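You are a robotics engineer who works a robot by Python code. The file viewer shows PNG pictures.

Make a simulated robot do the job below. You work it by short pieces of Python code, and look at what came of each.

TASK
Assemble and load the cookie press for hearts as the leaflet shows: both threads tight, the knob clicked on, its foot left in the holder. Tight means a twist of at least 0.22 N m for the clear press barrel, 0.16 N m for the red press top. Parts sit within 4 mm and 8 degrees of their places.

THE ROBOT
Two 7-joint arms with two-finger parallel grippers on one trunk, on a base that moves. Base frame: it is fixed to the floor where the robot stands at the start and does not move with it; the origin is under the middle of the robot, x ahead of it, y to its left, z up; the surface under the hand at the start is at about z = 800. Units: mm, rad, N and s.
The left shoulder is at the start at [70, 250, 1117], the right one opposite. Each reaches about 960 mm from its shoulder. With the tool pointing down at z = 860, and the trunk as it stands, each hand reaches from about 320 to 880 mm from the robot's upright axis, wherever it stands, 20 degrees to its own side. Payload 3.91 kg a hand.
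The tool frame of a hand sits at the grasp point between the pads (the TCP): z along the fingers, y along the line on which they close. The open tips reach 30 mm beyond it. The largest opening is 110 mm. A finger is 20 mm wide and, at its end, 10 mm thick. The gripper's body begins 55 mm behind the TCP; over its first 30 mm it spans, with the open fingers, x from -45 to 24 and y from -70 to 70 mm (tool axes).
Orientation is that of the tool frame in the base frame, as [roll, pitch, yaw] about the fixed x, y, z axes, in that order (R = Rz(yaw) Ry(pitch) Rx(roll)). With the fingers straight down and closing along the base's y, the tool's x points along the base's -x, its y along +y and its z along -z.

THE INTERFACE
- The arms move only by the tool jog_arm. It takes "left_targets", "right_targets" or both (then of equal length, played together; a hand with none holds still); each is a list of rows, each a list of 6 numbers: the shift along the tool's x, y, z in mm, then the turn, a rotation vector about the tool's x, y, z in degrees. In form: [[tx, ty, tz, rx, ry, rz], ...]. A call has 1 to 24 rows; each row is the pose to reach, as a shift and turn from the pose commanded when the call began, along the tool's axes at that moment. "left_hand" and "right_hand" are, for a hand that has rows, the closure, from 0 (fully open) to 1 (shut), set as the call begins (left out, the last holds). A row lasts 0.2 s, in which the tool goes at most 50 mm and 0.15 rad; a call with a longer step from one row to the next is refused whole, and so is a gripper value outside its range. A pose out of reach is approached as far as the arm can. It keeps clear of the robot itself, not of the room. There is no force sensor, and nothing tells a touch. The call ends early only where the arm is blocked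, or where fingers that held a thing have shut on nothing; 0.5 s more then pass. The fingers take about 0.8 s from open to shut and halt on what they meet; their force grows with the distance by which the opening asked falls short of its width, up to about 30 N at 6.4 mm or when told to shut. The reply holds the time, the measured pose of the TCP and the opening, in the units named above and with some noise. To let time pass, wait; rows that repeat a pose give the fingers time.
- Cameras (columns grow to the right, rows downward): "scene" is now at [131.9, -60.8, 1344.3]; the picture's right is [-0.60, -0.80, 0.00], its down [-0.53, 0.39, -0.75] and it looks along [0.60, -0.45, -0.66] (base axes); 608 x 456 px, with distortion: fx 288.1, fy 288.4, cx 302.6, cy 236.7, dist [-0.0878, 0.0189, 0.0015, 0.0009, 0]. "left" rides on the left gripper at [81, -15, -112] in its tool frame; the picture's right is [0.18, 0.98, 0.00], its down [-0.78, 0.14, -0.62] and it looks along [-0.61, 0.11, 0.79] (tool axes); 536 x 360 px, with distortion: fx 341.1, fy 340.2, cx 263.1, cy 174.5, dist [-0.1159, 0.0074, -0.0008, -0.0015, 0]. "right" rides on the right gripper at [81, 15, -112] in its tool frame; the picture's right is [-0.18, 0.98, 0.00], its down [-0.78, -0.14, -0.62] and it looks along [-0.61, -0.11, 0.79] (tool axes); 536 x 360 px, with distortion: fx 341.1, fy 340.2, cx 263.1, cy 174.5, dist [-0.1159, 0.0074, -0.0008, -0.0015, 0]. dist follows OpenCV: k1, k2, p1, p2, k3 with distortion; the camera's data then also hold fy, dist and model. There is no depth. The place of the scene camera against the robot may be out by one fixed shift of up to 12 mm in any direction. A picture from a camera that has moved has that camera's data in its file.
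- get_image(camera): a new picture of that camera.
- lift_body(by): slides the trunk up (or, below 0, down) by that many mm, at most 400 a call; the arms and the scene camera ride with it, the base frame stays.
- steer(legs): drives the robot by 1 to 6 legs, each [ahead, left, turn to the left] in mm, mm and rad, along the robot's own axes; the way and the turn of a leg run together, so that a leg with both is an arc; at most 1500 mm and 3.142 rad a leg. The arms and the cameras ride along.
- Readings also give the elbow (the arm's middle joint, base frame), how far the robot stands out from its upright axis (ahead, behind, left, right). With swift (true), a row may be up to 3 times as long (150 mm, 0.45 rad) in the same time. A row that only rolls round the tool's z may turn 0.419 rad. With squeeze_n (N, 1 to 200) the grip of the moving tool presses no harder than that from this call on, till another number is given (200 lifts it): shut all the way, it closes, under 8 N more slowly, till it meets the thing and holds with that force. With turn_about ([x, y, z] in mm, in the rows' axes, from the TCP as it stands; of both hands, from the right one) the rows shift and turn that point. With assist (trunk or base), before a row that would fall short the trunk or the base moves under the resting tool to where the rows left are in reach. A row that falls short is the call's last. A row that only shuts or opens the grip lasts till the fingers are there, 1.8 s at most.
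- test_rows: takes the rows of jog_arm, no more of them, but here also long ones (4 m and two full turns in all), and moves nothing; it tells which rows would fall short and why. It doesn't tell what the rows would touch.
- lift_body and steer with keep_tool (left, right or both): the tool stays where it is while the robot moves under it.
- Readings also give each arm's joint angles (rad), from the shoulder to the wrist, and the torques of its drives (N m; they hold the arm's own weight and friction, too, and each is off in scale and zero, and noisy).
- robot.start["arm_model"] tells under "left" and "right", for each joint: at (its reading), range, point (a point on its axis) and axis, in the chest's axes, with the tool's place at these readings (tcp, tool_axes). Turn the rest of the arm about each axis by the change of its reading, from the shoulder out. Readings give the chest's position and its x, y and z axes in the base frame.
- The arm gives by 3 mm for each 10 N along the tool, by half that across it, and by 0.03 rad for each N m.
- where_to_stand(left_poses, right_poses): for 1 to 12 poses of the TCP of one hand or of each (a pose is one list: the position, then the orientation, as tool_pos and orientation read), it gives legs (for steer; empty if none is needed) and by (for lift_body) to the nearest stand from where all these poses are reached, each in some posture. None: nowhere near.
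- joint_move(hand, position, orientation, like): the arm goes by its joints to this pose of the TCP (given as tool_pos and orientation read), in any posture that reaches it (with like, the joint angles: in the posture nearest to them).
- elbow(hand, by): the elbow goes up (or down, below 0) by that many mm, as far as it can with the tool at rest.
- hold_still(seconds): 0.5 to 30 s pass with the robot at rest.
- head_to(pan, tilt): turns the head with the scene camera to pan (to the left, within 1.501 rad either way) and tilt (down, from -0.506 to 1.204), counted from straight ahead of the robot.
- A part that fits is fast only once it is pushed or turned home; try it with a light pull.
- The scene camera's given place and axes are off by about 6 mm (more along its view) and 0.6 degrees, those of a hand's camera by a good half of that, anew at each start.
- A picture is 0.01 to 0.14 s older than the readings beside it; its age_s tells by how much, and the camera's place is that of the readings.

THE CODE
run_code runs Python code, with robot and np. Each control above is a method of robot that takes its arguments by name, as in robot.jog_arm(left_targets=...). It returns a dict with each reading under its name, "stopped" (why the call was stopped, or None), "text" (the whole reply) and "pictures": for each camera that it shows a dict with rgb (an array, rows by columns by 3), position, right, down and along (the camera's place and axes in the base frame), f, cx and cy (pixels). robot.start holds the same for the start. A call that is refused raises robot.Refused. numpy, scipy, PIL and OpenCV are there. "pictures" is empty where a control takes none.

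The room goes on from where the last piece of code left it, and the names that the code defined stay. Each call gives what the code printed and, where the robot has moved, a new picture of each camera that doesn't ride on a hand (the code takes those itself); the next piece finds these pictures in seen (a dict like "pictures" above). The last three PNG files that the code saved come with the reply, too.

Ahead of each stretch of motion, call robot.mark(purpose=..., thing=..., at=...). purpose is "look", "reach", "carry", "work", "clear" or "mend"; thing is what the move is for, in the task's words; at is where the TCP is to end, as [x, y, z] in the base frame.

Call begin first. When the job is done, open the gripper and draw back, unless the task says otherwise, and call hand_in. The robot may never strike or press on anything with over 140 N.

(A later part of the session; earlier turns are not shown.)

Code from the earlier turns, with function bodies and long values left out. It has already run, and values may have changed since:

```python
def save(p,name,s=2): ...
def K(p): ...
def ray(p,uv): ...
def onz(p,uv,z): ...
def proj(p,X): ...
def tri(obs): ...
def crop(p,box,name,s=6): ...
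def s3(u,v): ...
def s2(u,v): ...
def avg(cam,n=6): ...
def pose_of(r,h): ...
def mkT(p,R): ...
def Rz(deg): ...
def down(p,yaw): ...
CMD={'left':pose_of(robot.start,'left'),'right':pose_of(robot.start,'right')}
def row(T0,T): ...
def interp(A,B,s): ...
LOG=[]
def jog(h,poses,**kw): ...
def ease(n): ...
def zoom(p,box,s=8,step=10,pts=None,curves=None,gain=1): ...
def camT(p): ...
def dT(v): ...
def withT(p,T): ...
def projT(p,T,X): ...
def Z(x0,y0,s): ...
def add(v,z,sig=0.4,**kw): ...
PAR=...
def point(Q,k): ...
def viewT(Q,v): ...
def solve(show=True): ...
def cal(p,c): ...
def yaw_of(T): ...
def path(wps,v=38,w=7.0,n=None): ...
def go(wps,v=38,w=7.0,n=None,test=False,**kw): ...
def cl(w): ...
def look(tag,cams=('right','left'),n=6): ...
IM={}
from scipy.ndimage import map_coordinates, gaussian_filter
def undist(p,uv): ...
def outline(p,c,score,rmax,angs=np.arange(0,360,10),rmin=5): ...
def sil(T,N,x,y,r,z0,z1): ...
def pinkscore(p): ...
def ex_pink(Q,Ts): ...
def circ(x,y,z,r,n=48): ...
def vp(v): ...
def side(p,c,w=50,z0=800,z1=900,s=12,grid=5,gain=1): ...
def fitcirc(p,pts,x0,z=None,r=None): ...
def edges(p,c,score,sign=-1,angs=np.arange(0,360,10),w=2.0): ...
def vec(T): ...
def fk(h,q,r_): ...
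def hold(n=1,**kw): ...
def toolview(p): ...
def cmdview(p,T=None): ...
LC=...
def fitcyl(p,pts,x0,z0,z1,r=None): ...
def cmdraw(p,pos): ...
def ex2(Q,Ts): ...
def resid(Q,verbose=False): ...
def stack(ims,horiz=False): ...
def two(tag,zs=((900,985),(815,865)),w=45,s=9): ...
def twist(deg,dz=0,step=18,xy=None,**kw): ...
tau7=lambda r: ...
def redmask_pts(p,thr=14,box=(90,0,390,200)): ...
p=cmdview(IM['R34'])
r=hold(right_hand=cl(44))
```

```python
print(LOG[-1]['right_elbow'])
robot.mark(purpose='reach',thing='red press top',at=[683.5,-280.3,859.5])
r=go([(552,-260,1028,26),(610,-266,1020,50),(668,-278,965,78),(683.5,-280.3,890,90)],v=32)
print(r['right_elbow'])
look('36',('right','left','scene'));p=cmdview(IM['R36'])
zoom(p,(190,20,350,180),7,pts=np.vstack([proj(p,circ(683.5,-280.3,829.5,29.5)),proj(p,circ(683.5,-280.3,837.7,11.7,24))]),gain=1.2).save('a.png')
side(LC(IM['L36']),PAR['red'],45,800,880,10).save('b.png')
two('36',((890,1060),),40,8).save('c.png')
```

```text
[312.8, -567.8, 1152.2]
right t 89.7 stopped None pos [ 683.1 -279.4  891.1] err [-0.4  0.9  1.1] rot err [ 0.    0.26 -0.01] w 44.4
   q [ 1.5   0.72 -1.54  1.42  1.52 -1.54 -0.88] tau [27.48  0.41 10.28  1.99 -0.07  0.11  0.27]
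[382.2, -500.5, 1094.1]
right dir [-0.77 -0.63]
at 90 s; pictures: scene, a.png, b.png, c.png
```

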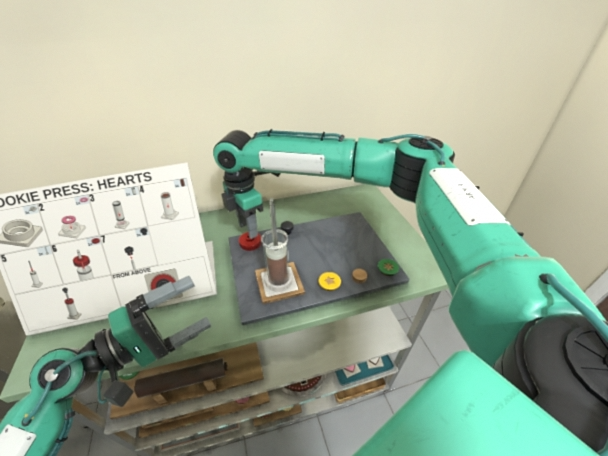

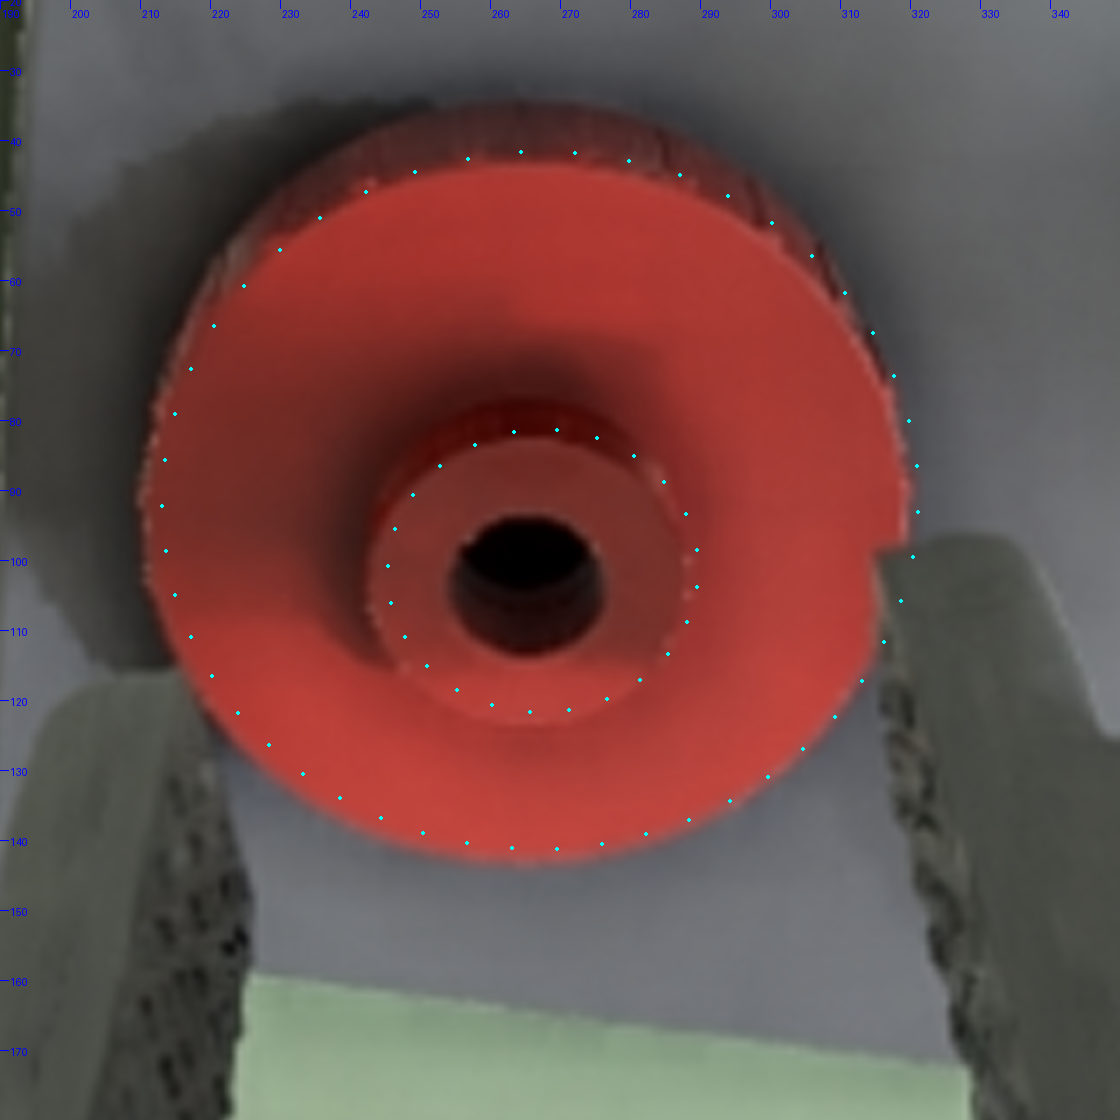

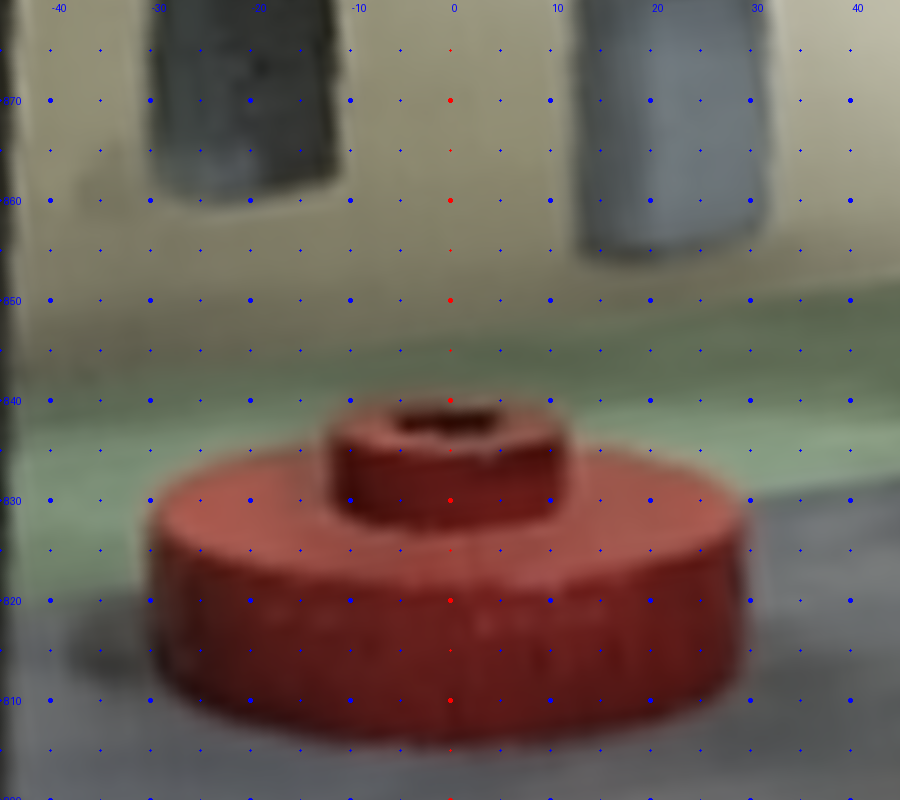

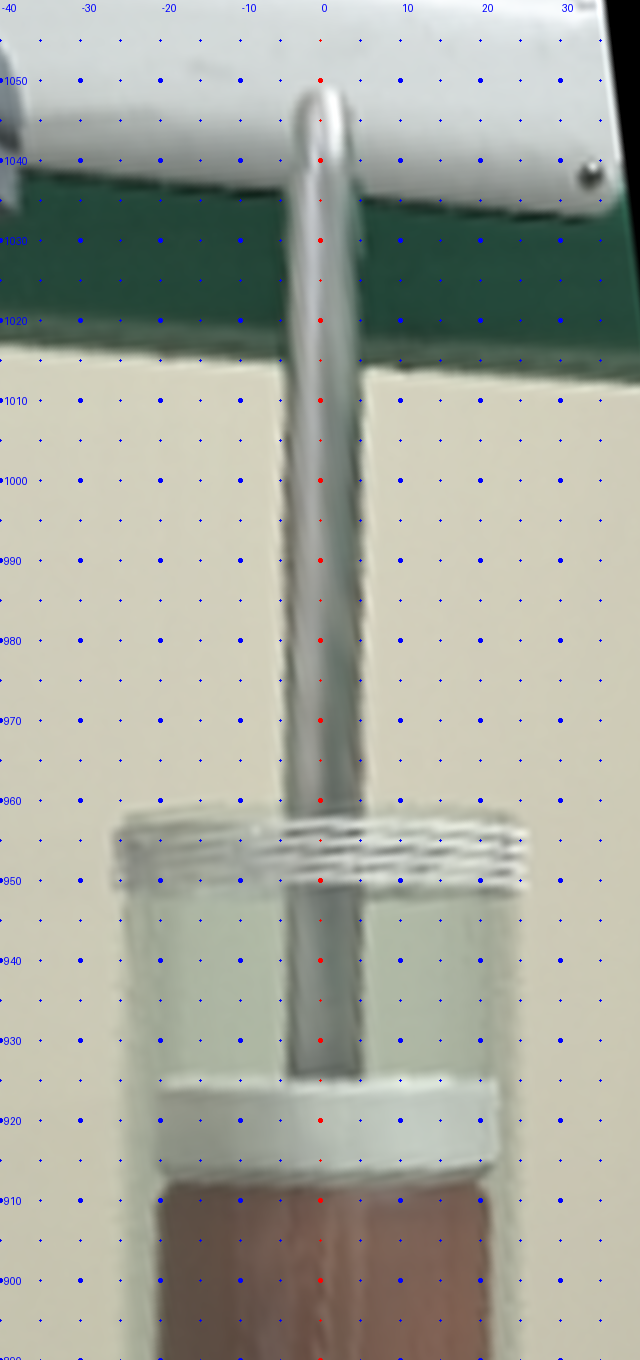

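```python
c=[684.5,-279.5,829.5,29.6]
e=edges(p,c,p['rgb'][...,0]-p['rgb'][...,1],-1,w=2,angs=list(range(30,160,10))+list(range(200,370,10)));x,er=fitcirc(p,e,c,z=829.5);print(x,er)
c=[x[0],x[1],837.7,5.8]
e=edges(p,c,p['rgb'][...,0],+1,w=1.5);xh,er=fitcirc(p,e,c,z=837.7);print(xh,er)
r=go([(x[0],x[1]-.3,861.2,90)],v=10,right_hand=cl(36))
look('37');p=cmdview(IM['R37'])
zoom(p,(190,40,350,190),7,gain=1.2).save('a.png')
side(LC(IM['L37']),PAR['red'],45,800,870,12).save('b.png')
```

```text
[ 684.82 -279.68  829.5    29.92] 0.4070863793176397
[ 684.88 -279.59  837.7     5.83] 0.17293203833687
right t 90.7 stopped None pos [ 685.6 -280.8  862.8] err [ 0.78 -0.82  1.6 ] rot err [-0.11 -0.03 -0.01] w 36.3
   q [ 1.47  0.72 -1.57  1.4   1.5  -1.49 -0.88] tau [27.28  0.01 10.43  2.06 -0.05  0.05  0.21]
right dir [-0.77 -0.63]
at 91 s; pictures: scene, a.png, b.png
```

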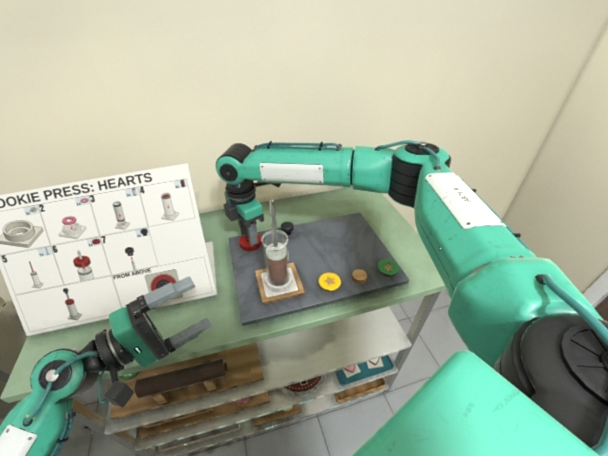

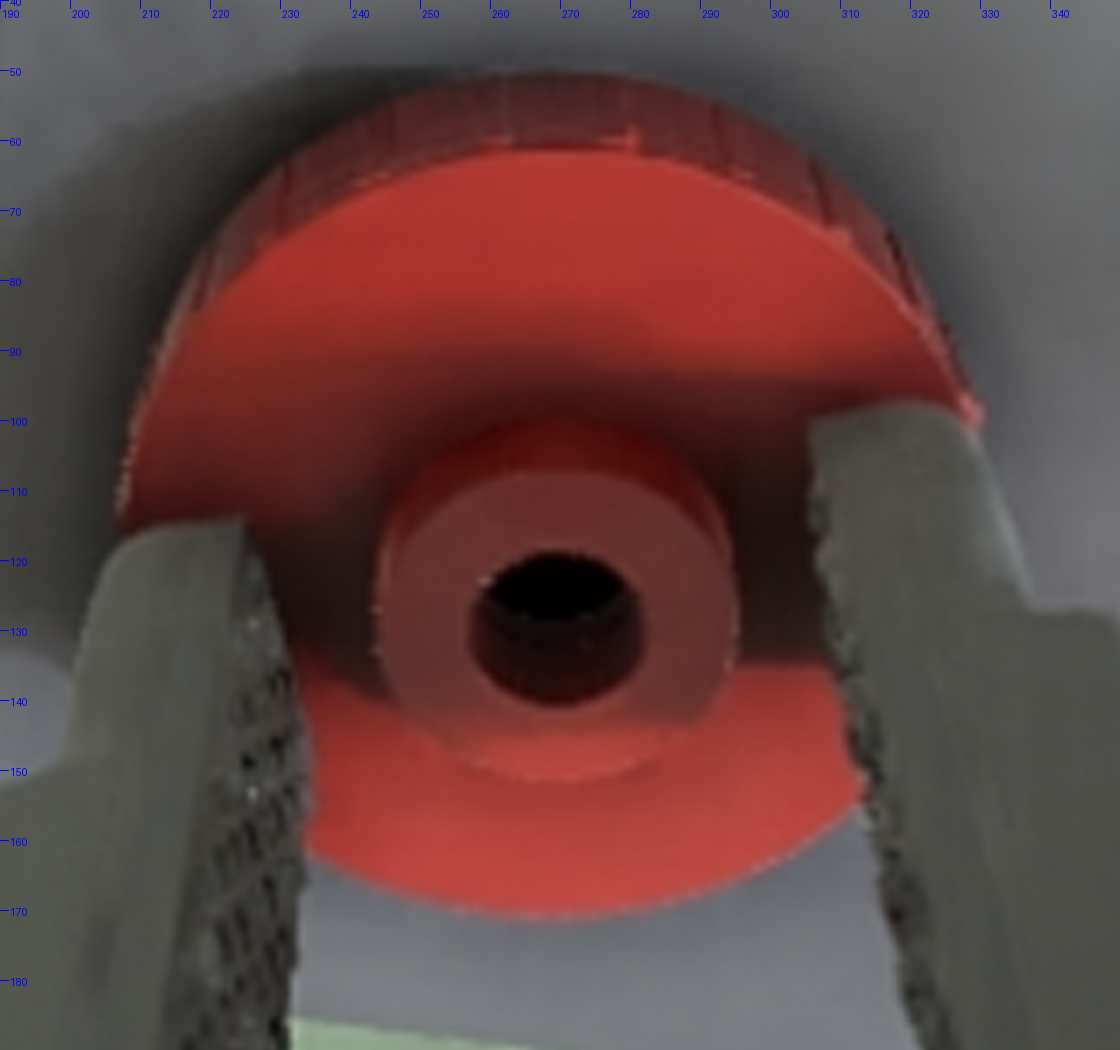

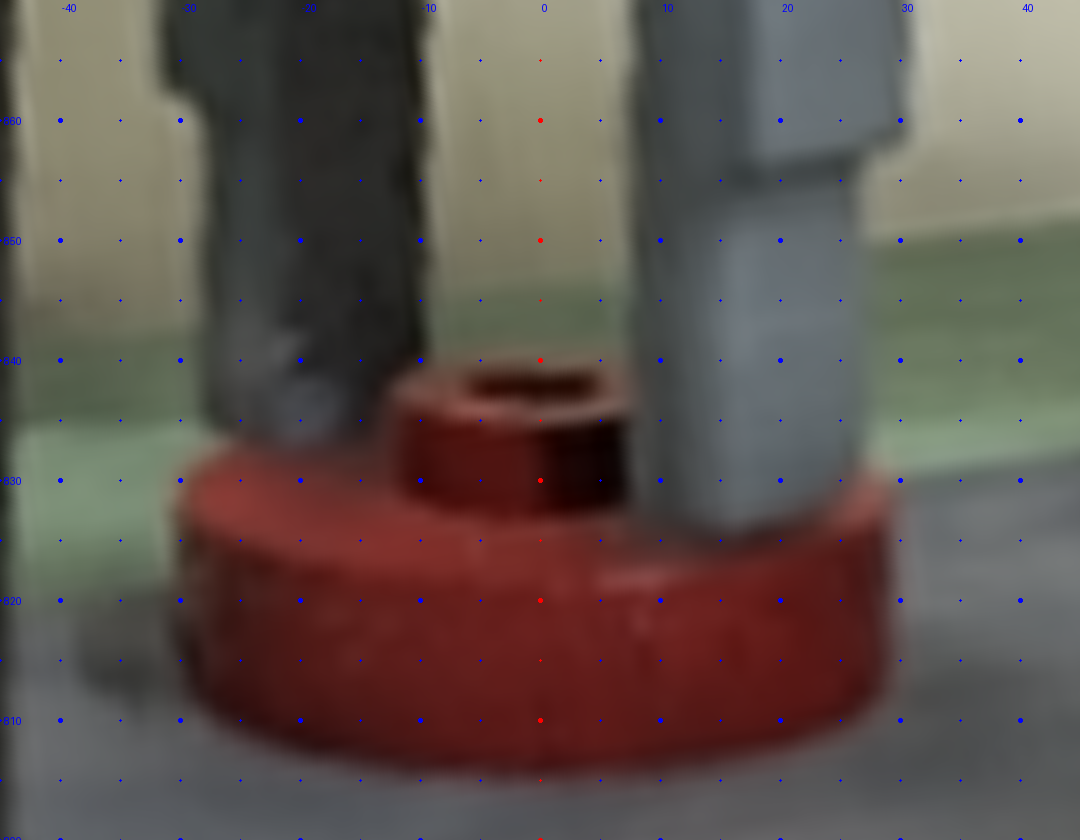

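```python
r=hold(right_hand=1,squeeze_n=20)
def hole(p,zrel=-23.5):
    t=CMD['right'][:3,3];c=[t[0],t[1],t[2]+zrel,5.8]
    e=edges(p,c,p['rgb'][...,0],+1,w=2.2);x,er=fitcirc(p,e,c,z=c[2]);print('hole',x,er,'tool',CMD['right'][:3,:3].T@(x[:3]-t));return x
look('38',('right',),4);hole(cmdview(IM['R38']))
if 21<r['right_width']<26:
    robot.mark(purpose='carry',thing='red press top',at=[522.5,-267,997])
    W=[(682,-280,930,100),(640,-276,1060,138),(570,-270,1120,180),(522.5,-267,1106,205)]
    X=path(W,v=30,w=6.5);t=robot.test_rows(right_targets=[row(CMD['right'],down(a[:3],a[3])) for a in X])['text'];print(t,len(X))
    if t.startswith('every'):
        r=go(W,v=30,w=6.5)
        look('39',('right','left','scene'));p=cmdview(IM['R39']);hole(p)
        stack([zoom(IM['R35'],(210,0,330,210),6),zoom(p,(200,0,340,210),6,pts=np.vstack([proj(p,circ(522.5,-267,958.5,25.3))]))],True).save('a.png')
        two('39',((940,1100),),40,8).save('b.png')
```

```text
right t 91.6 stopped None pos [ 685.5 -279.7  863.2] err [0.68 0.28 2.  ] rot err [ 0.    0.09 -0.01] w 22.6
   q [ 1.47  0.71 -1.57  1.4   1.5  -1.49 -0.88] tau [27.29 -0.45 10.29  1.12  0.04 -0.02  0.12]
hole [ 685.01 -279.74  837.7     5.77] 0.2752516443174127 tool [-0.24 -0.19 23.5 ]
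every row is in reach 19
right t 95.9 stopped None pos [ 521.3 -265.4 1107. ] err [-1.2  1.6  1. ] rot err [ 0.29  0.01 -0.19] w 22.4
   q [ 1.86  0.92 -1.45  1.89  1.86 -1.84 -2.56] tau [20.9  -4.54  9.31 -1.65  0.07 -0.05  0.2 ]
hole [ 522.37 -266.67 1082.5     6.02] 1.057595779842278 tool [ 0.02 -0.36 23.5 ]
at 96 s; pictures: scene, a.png, b.png
```

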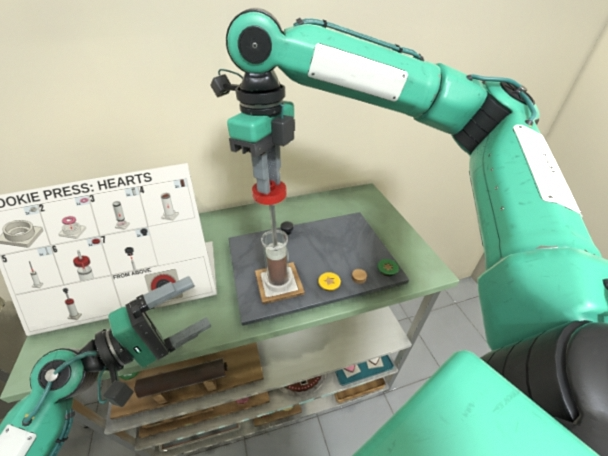

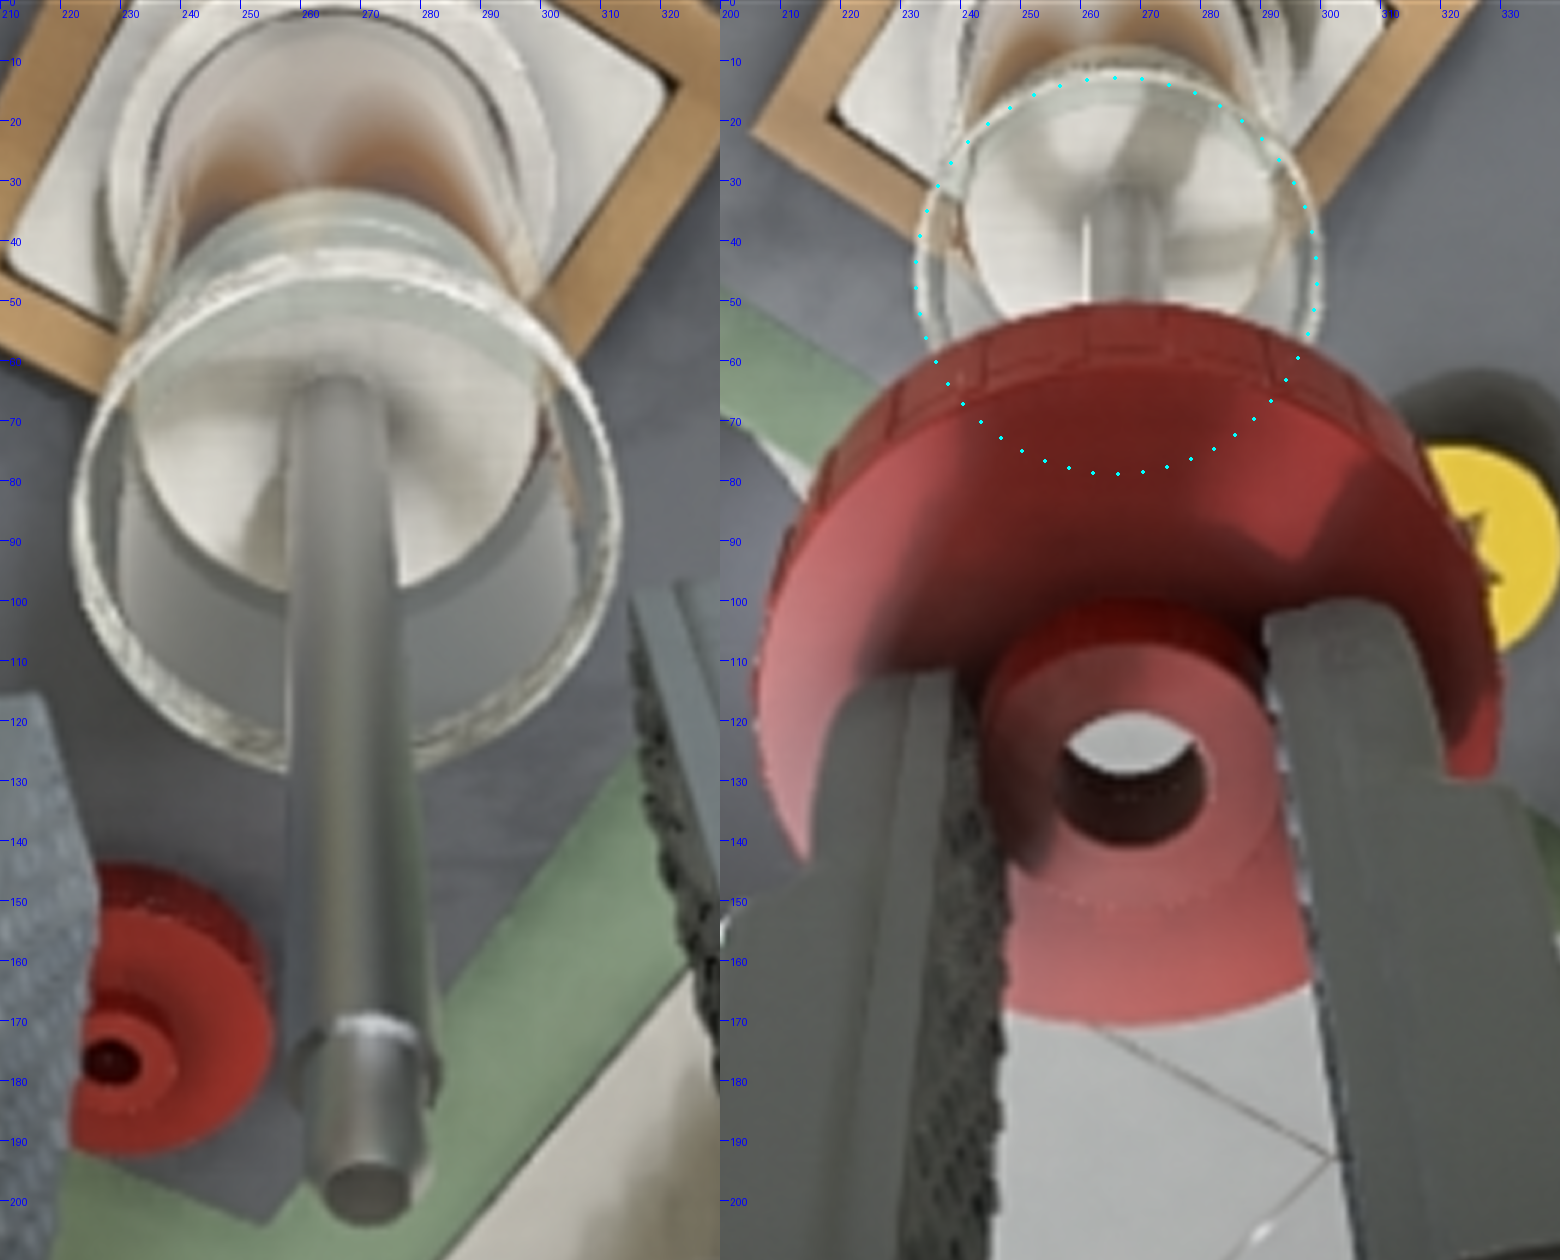

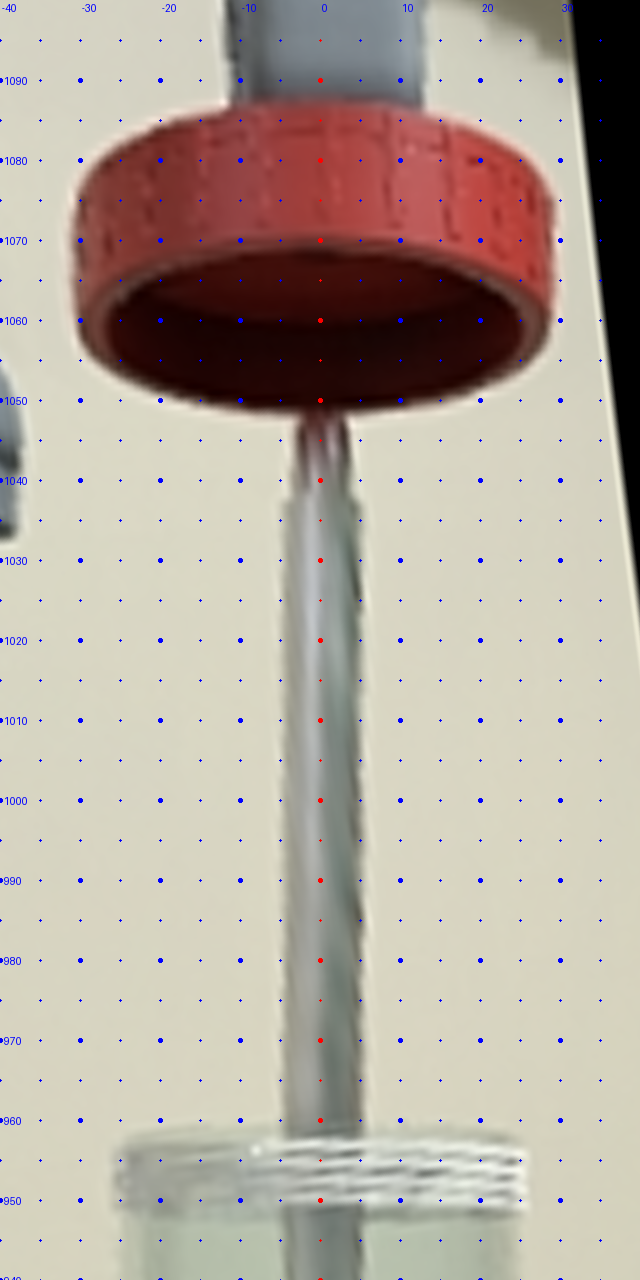

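```python
r=go([(521.9,-268.3,1092,205),(521.9,-268.3,1074.5,205)],v=8)
look('40');p=cmdview(IM['R40'])
zoom(p,(235,95,305,165),14).save('a.png')
two('40',((940,1070),),40,8).save('b.png')
```

```text
right t 97.1 stopped None pos [ 521.1 -267.8 1075.8] err [-0.8  0.5  1.3] rot err [ 0.24  0.11 -0.19] w 22.4
   q [ 1.83  0.95 -1.49  1.93  1.82 -1.79 -2.56] tau [21.01 -3.57  9.38 -1.12  0.01  0.16  0.15]
at 97 s; pictures: scene, a.png, b.png
```

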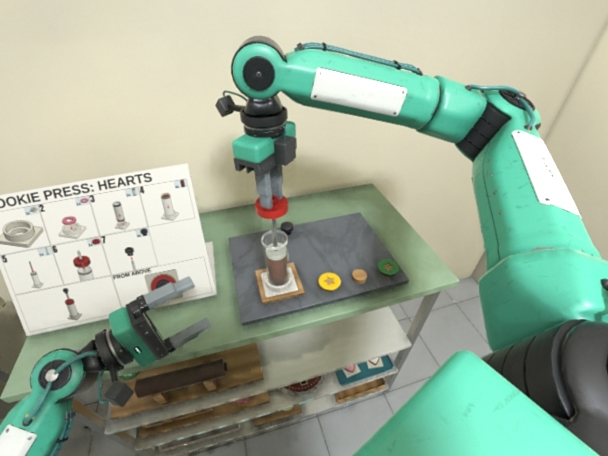

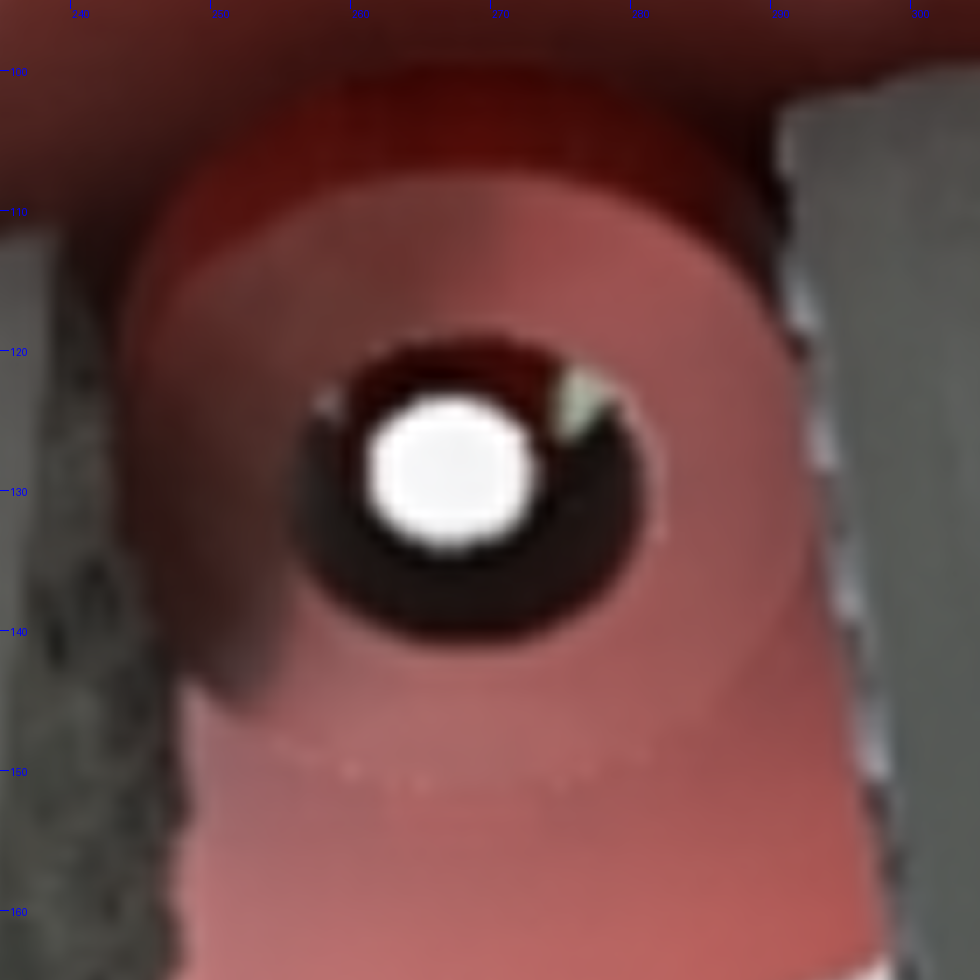

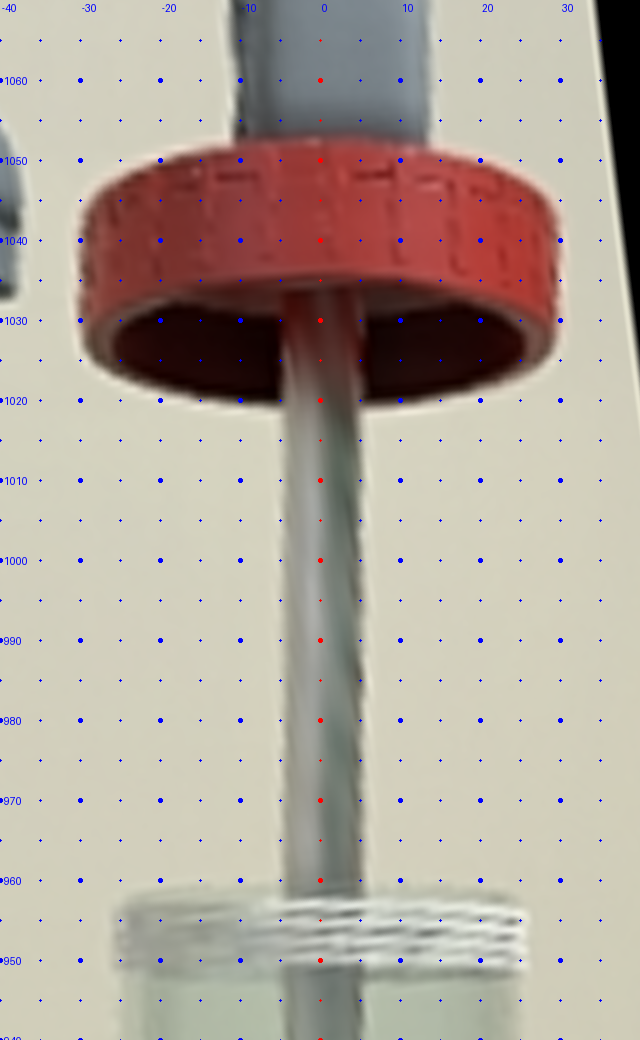

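```python
r=go([(521.5,-267.8,1072,205),(521.5,-267.8,1060,205)],v=5)
look('41',('right',),3)
d=np.abs(IM['R41']['rgb'][45:70,250:290,0]-IM['R40']['rgb'][45:70,250:290,0])[8:].mean();print('lid change',d)
zoom(IM['R41'],(200,30,340,200),5).save('c.png')
if r['right_joint torques'][0]>18.5:
    r=go([(521.7,-267.3,1008.5,205)],v=12)
    look('42');p=cmdview(IM['R42'])
    zoom(p,(190,0,350,240),5).save('a.png')
    two('42',((905,1000),),45,12).save('b.png')
```

```text
right t 97.9 stopped None pos [ 521.4 -267.6 1060.7] err [-0.1  0.2  0.7] rot err [ 0.13 -0.07 -0.25] w 22.4
   q [ 1.81  0.95 -1.5   1.94  1.8  -1.77 -2.56] tau [21.21 -2.71  9.65 -0.81 -0.05  0.18  0.19]
lid change 2.8588235294117648
right t 99.3 stopped None pos [ 519.5 -266.5 1008.4] err [-2.2  0.8 -0.1] rot err [ 0.23 -0.02 -0.25] w 22.4
   q [ 1.72  0.97 -1.52  1.98  1.72 -1.69 -2.55] tau [20.78 -1.97 10.    0.13 -0.11  0.11  0.15]
at 99 s; pictures: scene, c.png, a.png, b.png
```

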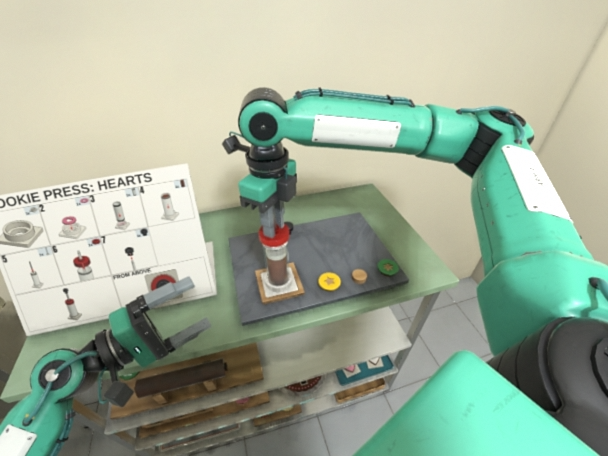

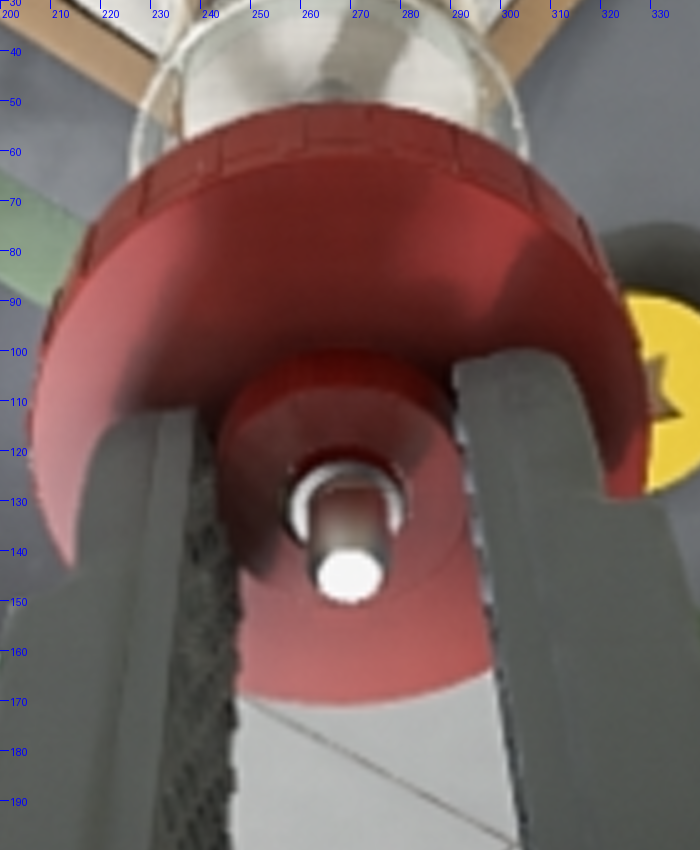

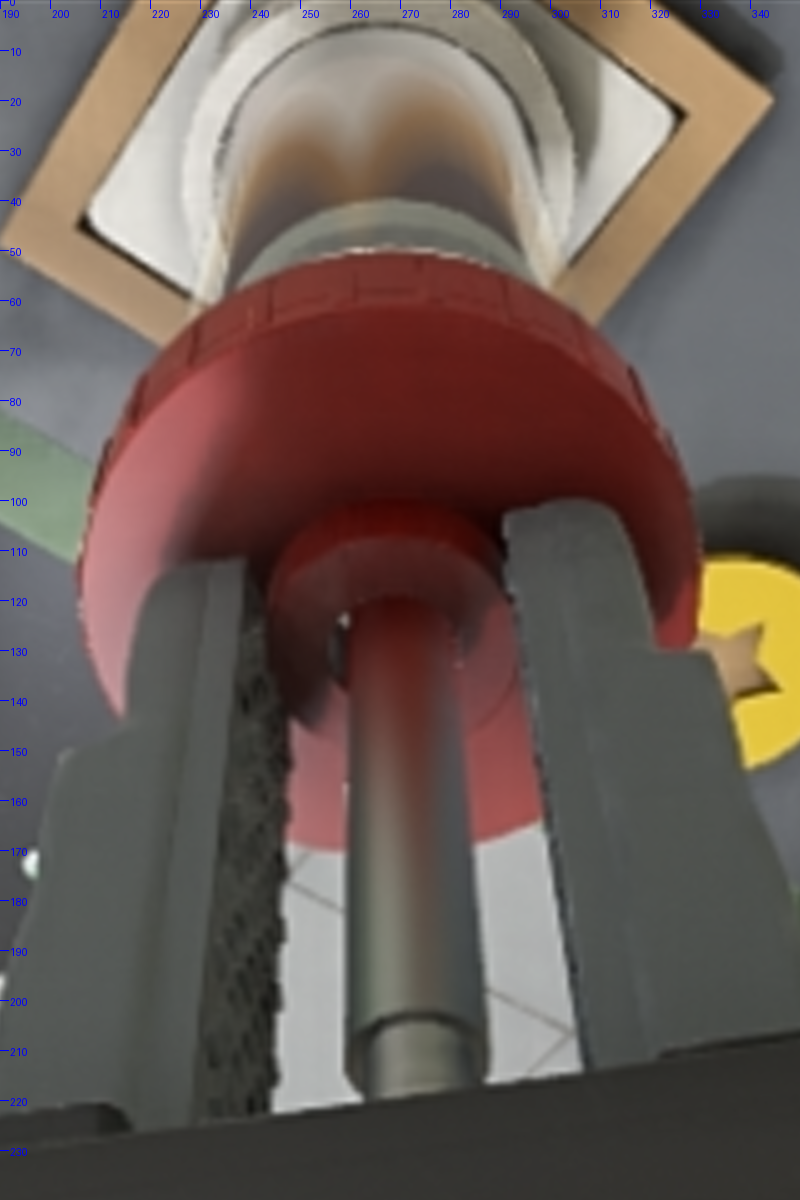

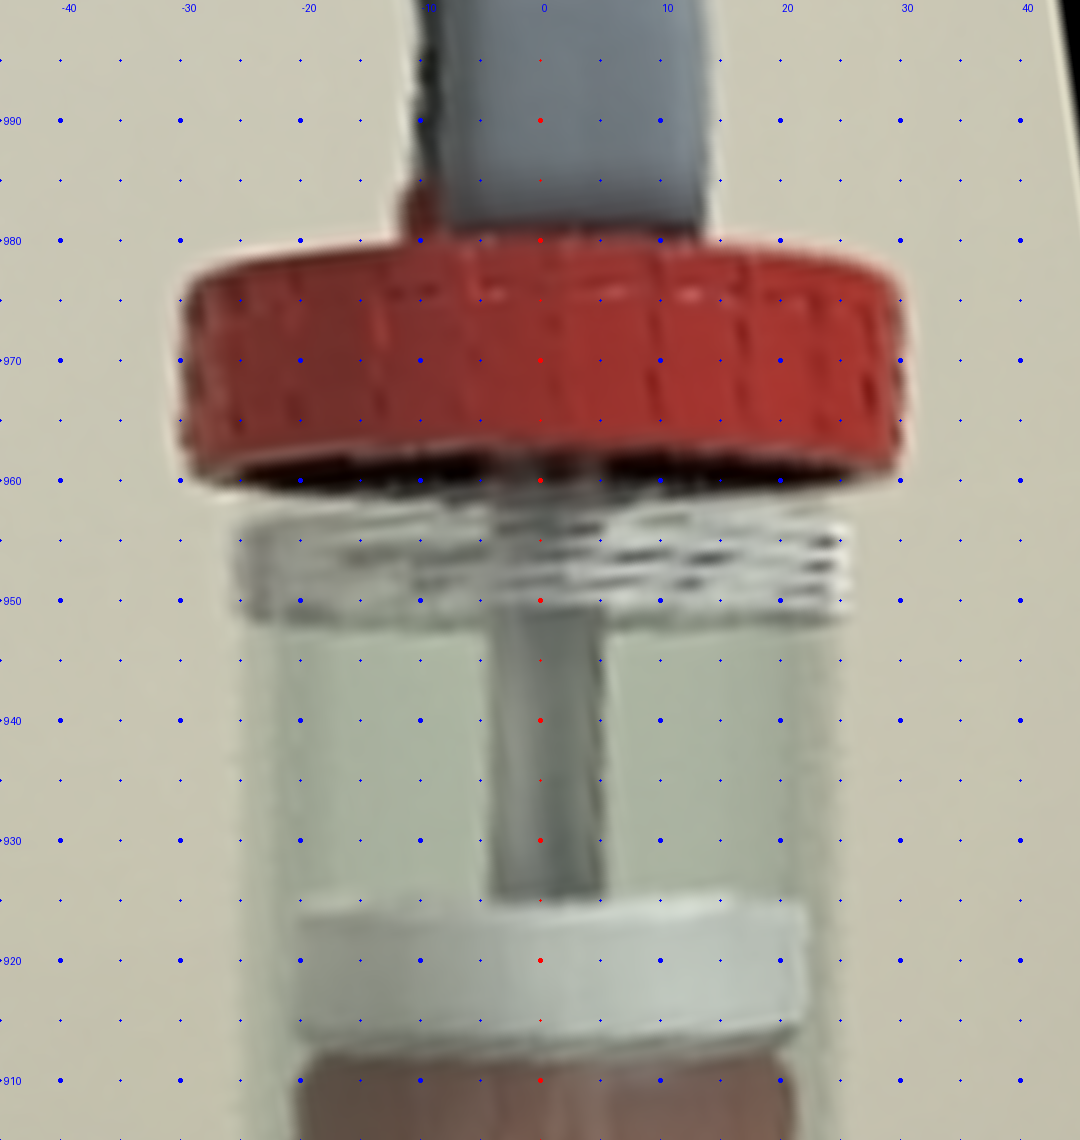

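```python
AX=np.array([521.7,-267.3])
r=go([(AX[0],AX[1],998.8,205)],v=4)
look('43')
def lidz(tag):
    """height of the red top's lower edge in the side view"""
    p=LC(IM['L'+tag]);c=PAR['hold'];d=np.array(c[:2])-p['position'][:2];d/=np.linalg.norm(d);rt=np.array([d[1],-d[0]])
    sc=p['rgb'][...,1];zz=np.arange(935,972,.05);out=[]
    for u in (-27,27,-20,20):
        uv=projT(p,camT(p),np.c_[np.full(len(zz),c[0]+u*rt[0]),np.full(len(zz),c[1]+u*rt[1]),zz])
        f=map_coordinates(sc,[uv[:,1],uv[:,0]],order=3);out.append(zz[np.argmin(gaussian_filter(f,6,order=1,mode='nearest'))])
    zz=np.arange(955,990,.05)
    for u in (-26,26):
        uv=projT(p,camT(p),np.c_[np.full(len(zz),c[0]+u*rt[0]),np.full(len(zz),c[1]+u*rt[1]),zz])
        f=map_coordinates(sc,[uv[:,1],uv[:,0]],order=3);out.append(zz[np.argmax(gaussian_filter(f,6,order=1,mode='nearest'))])
    print(tag,'lid',np.array(out),'mean',np.mean(out).round(2),'cmd z',CMD['right'][2,3])
lidz('42');lidz('43')
two('43',((905,1060),),45,9).save('b.png')
zoom(IM['R43'],(190,0,350,240),5).save('a.png')
```

```text
right t 100.1 stopped None pos [ 521.5 -266.2 1000.4] err [-0.2  1.1  1.6] rot err [ 0.18 -0.17 -0.25] w 22.4
   q [ 1.72  0.97 -1.55  1.99  1.71 -1.67 -2.55] tau [19.12 -2.54  8.9   0.16  0.18  0.24  0.19]
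42 lid [959.25 959.6  958.9  959.05 977.95 978.15] mean 965.48 cmd z 998.8
43 lid [951.9  951.7  947.75 948.9  969.4  969.3 ] mean 956.49 cmd z 998.8
at 100 s; pictures: scene, b.png, a.png
```

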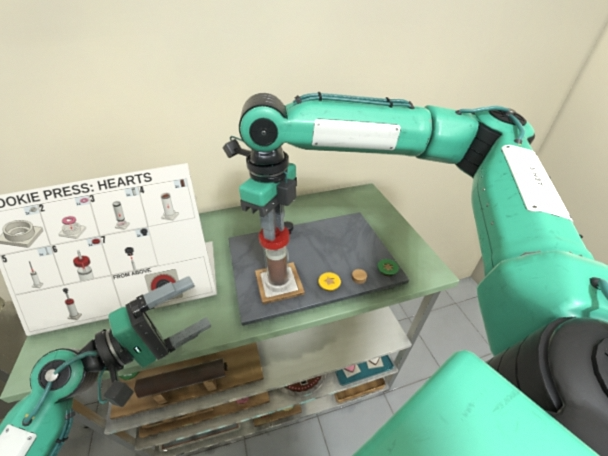

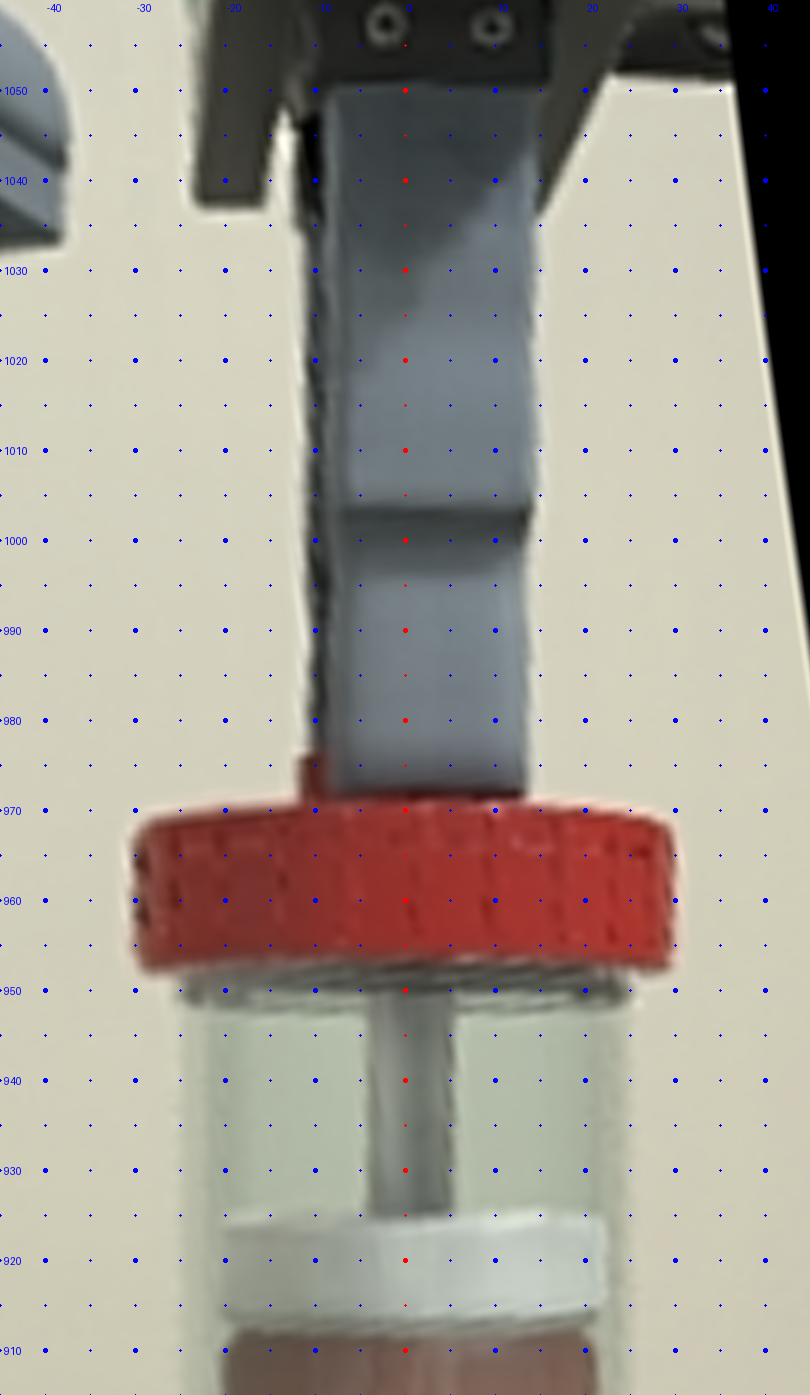

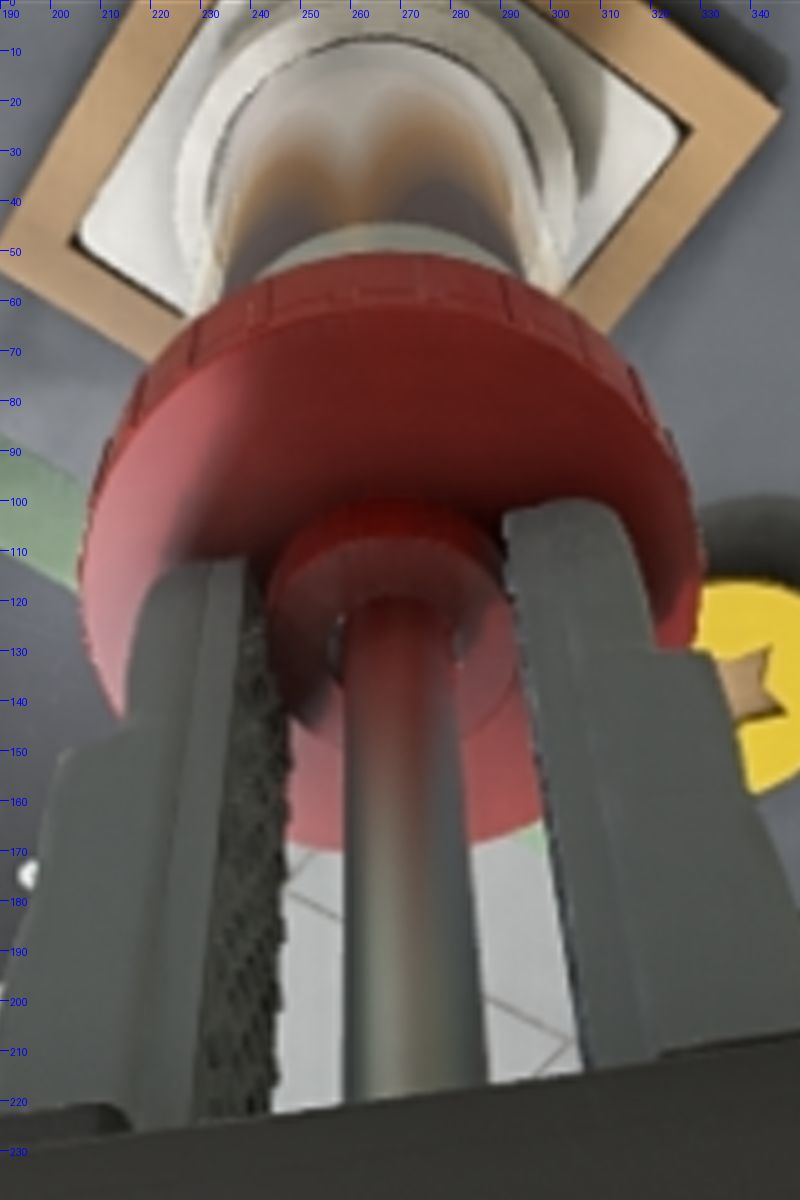

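```python
robot.mark(purpose='work',thing='red press top',at=[AX[0],AX[1],993])
tags=[]
for i,(a,dz) in enumerate([(95,.8),(208,1.0)]):
    r=twist(a,dz,step=20);t='44_%d'%i;look(t);tags.append(t);lidz(t)
    if tau7(r)>0.36: break
stack([two(t,((905,1060),),45,9) for t in tags[-2:]],True).save('a.png')
stack([zoom(IM['R'+t],(190,0,350,240),4) for t in tags[-2:]],True).save('b.png')
```

```text
t 101.8 yaw 110.0 stopped None err [1.  1.3 2.3] rot err [-0.   -0.16  0.16] w 21.6
   q [ 1.76  0.97 -1.6   1.99  1.71 -1.64 -0.9 ] tau [20.02 -1.94  9.4   0.27  0.19 -0.3   0.29]
44_0 lid [950.85 951.45 947.75 949.2  968.75 968.8 ] mean 956.13 cmd z 998.0
t 104.5 yaw -98.0 stopped None err [0.3 0.3 2.5] rot err [ 0.18 -0.35  0.28] w 21.6
   q [ 1.88  0.97 -1.75  2.    1.75 -1.56  2.71] tau [19.51 -4.27  9.79 -0.49  0.31  0.15  0.1 ]
44_1 lid [950.75 950.3  949.35 948.35 968.   967.95] mean 955.78 cmd z 997.0
at 105 s; pictures: scene, a.png, b.png
```

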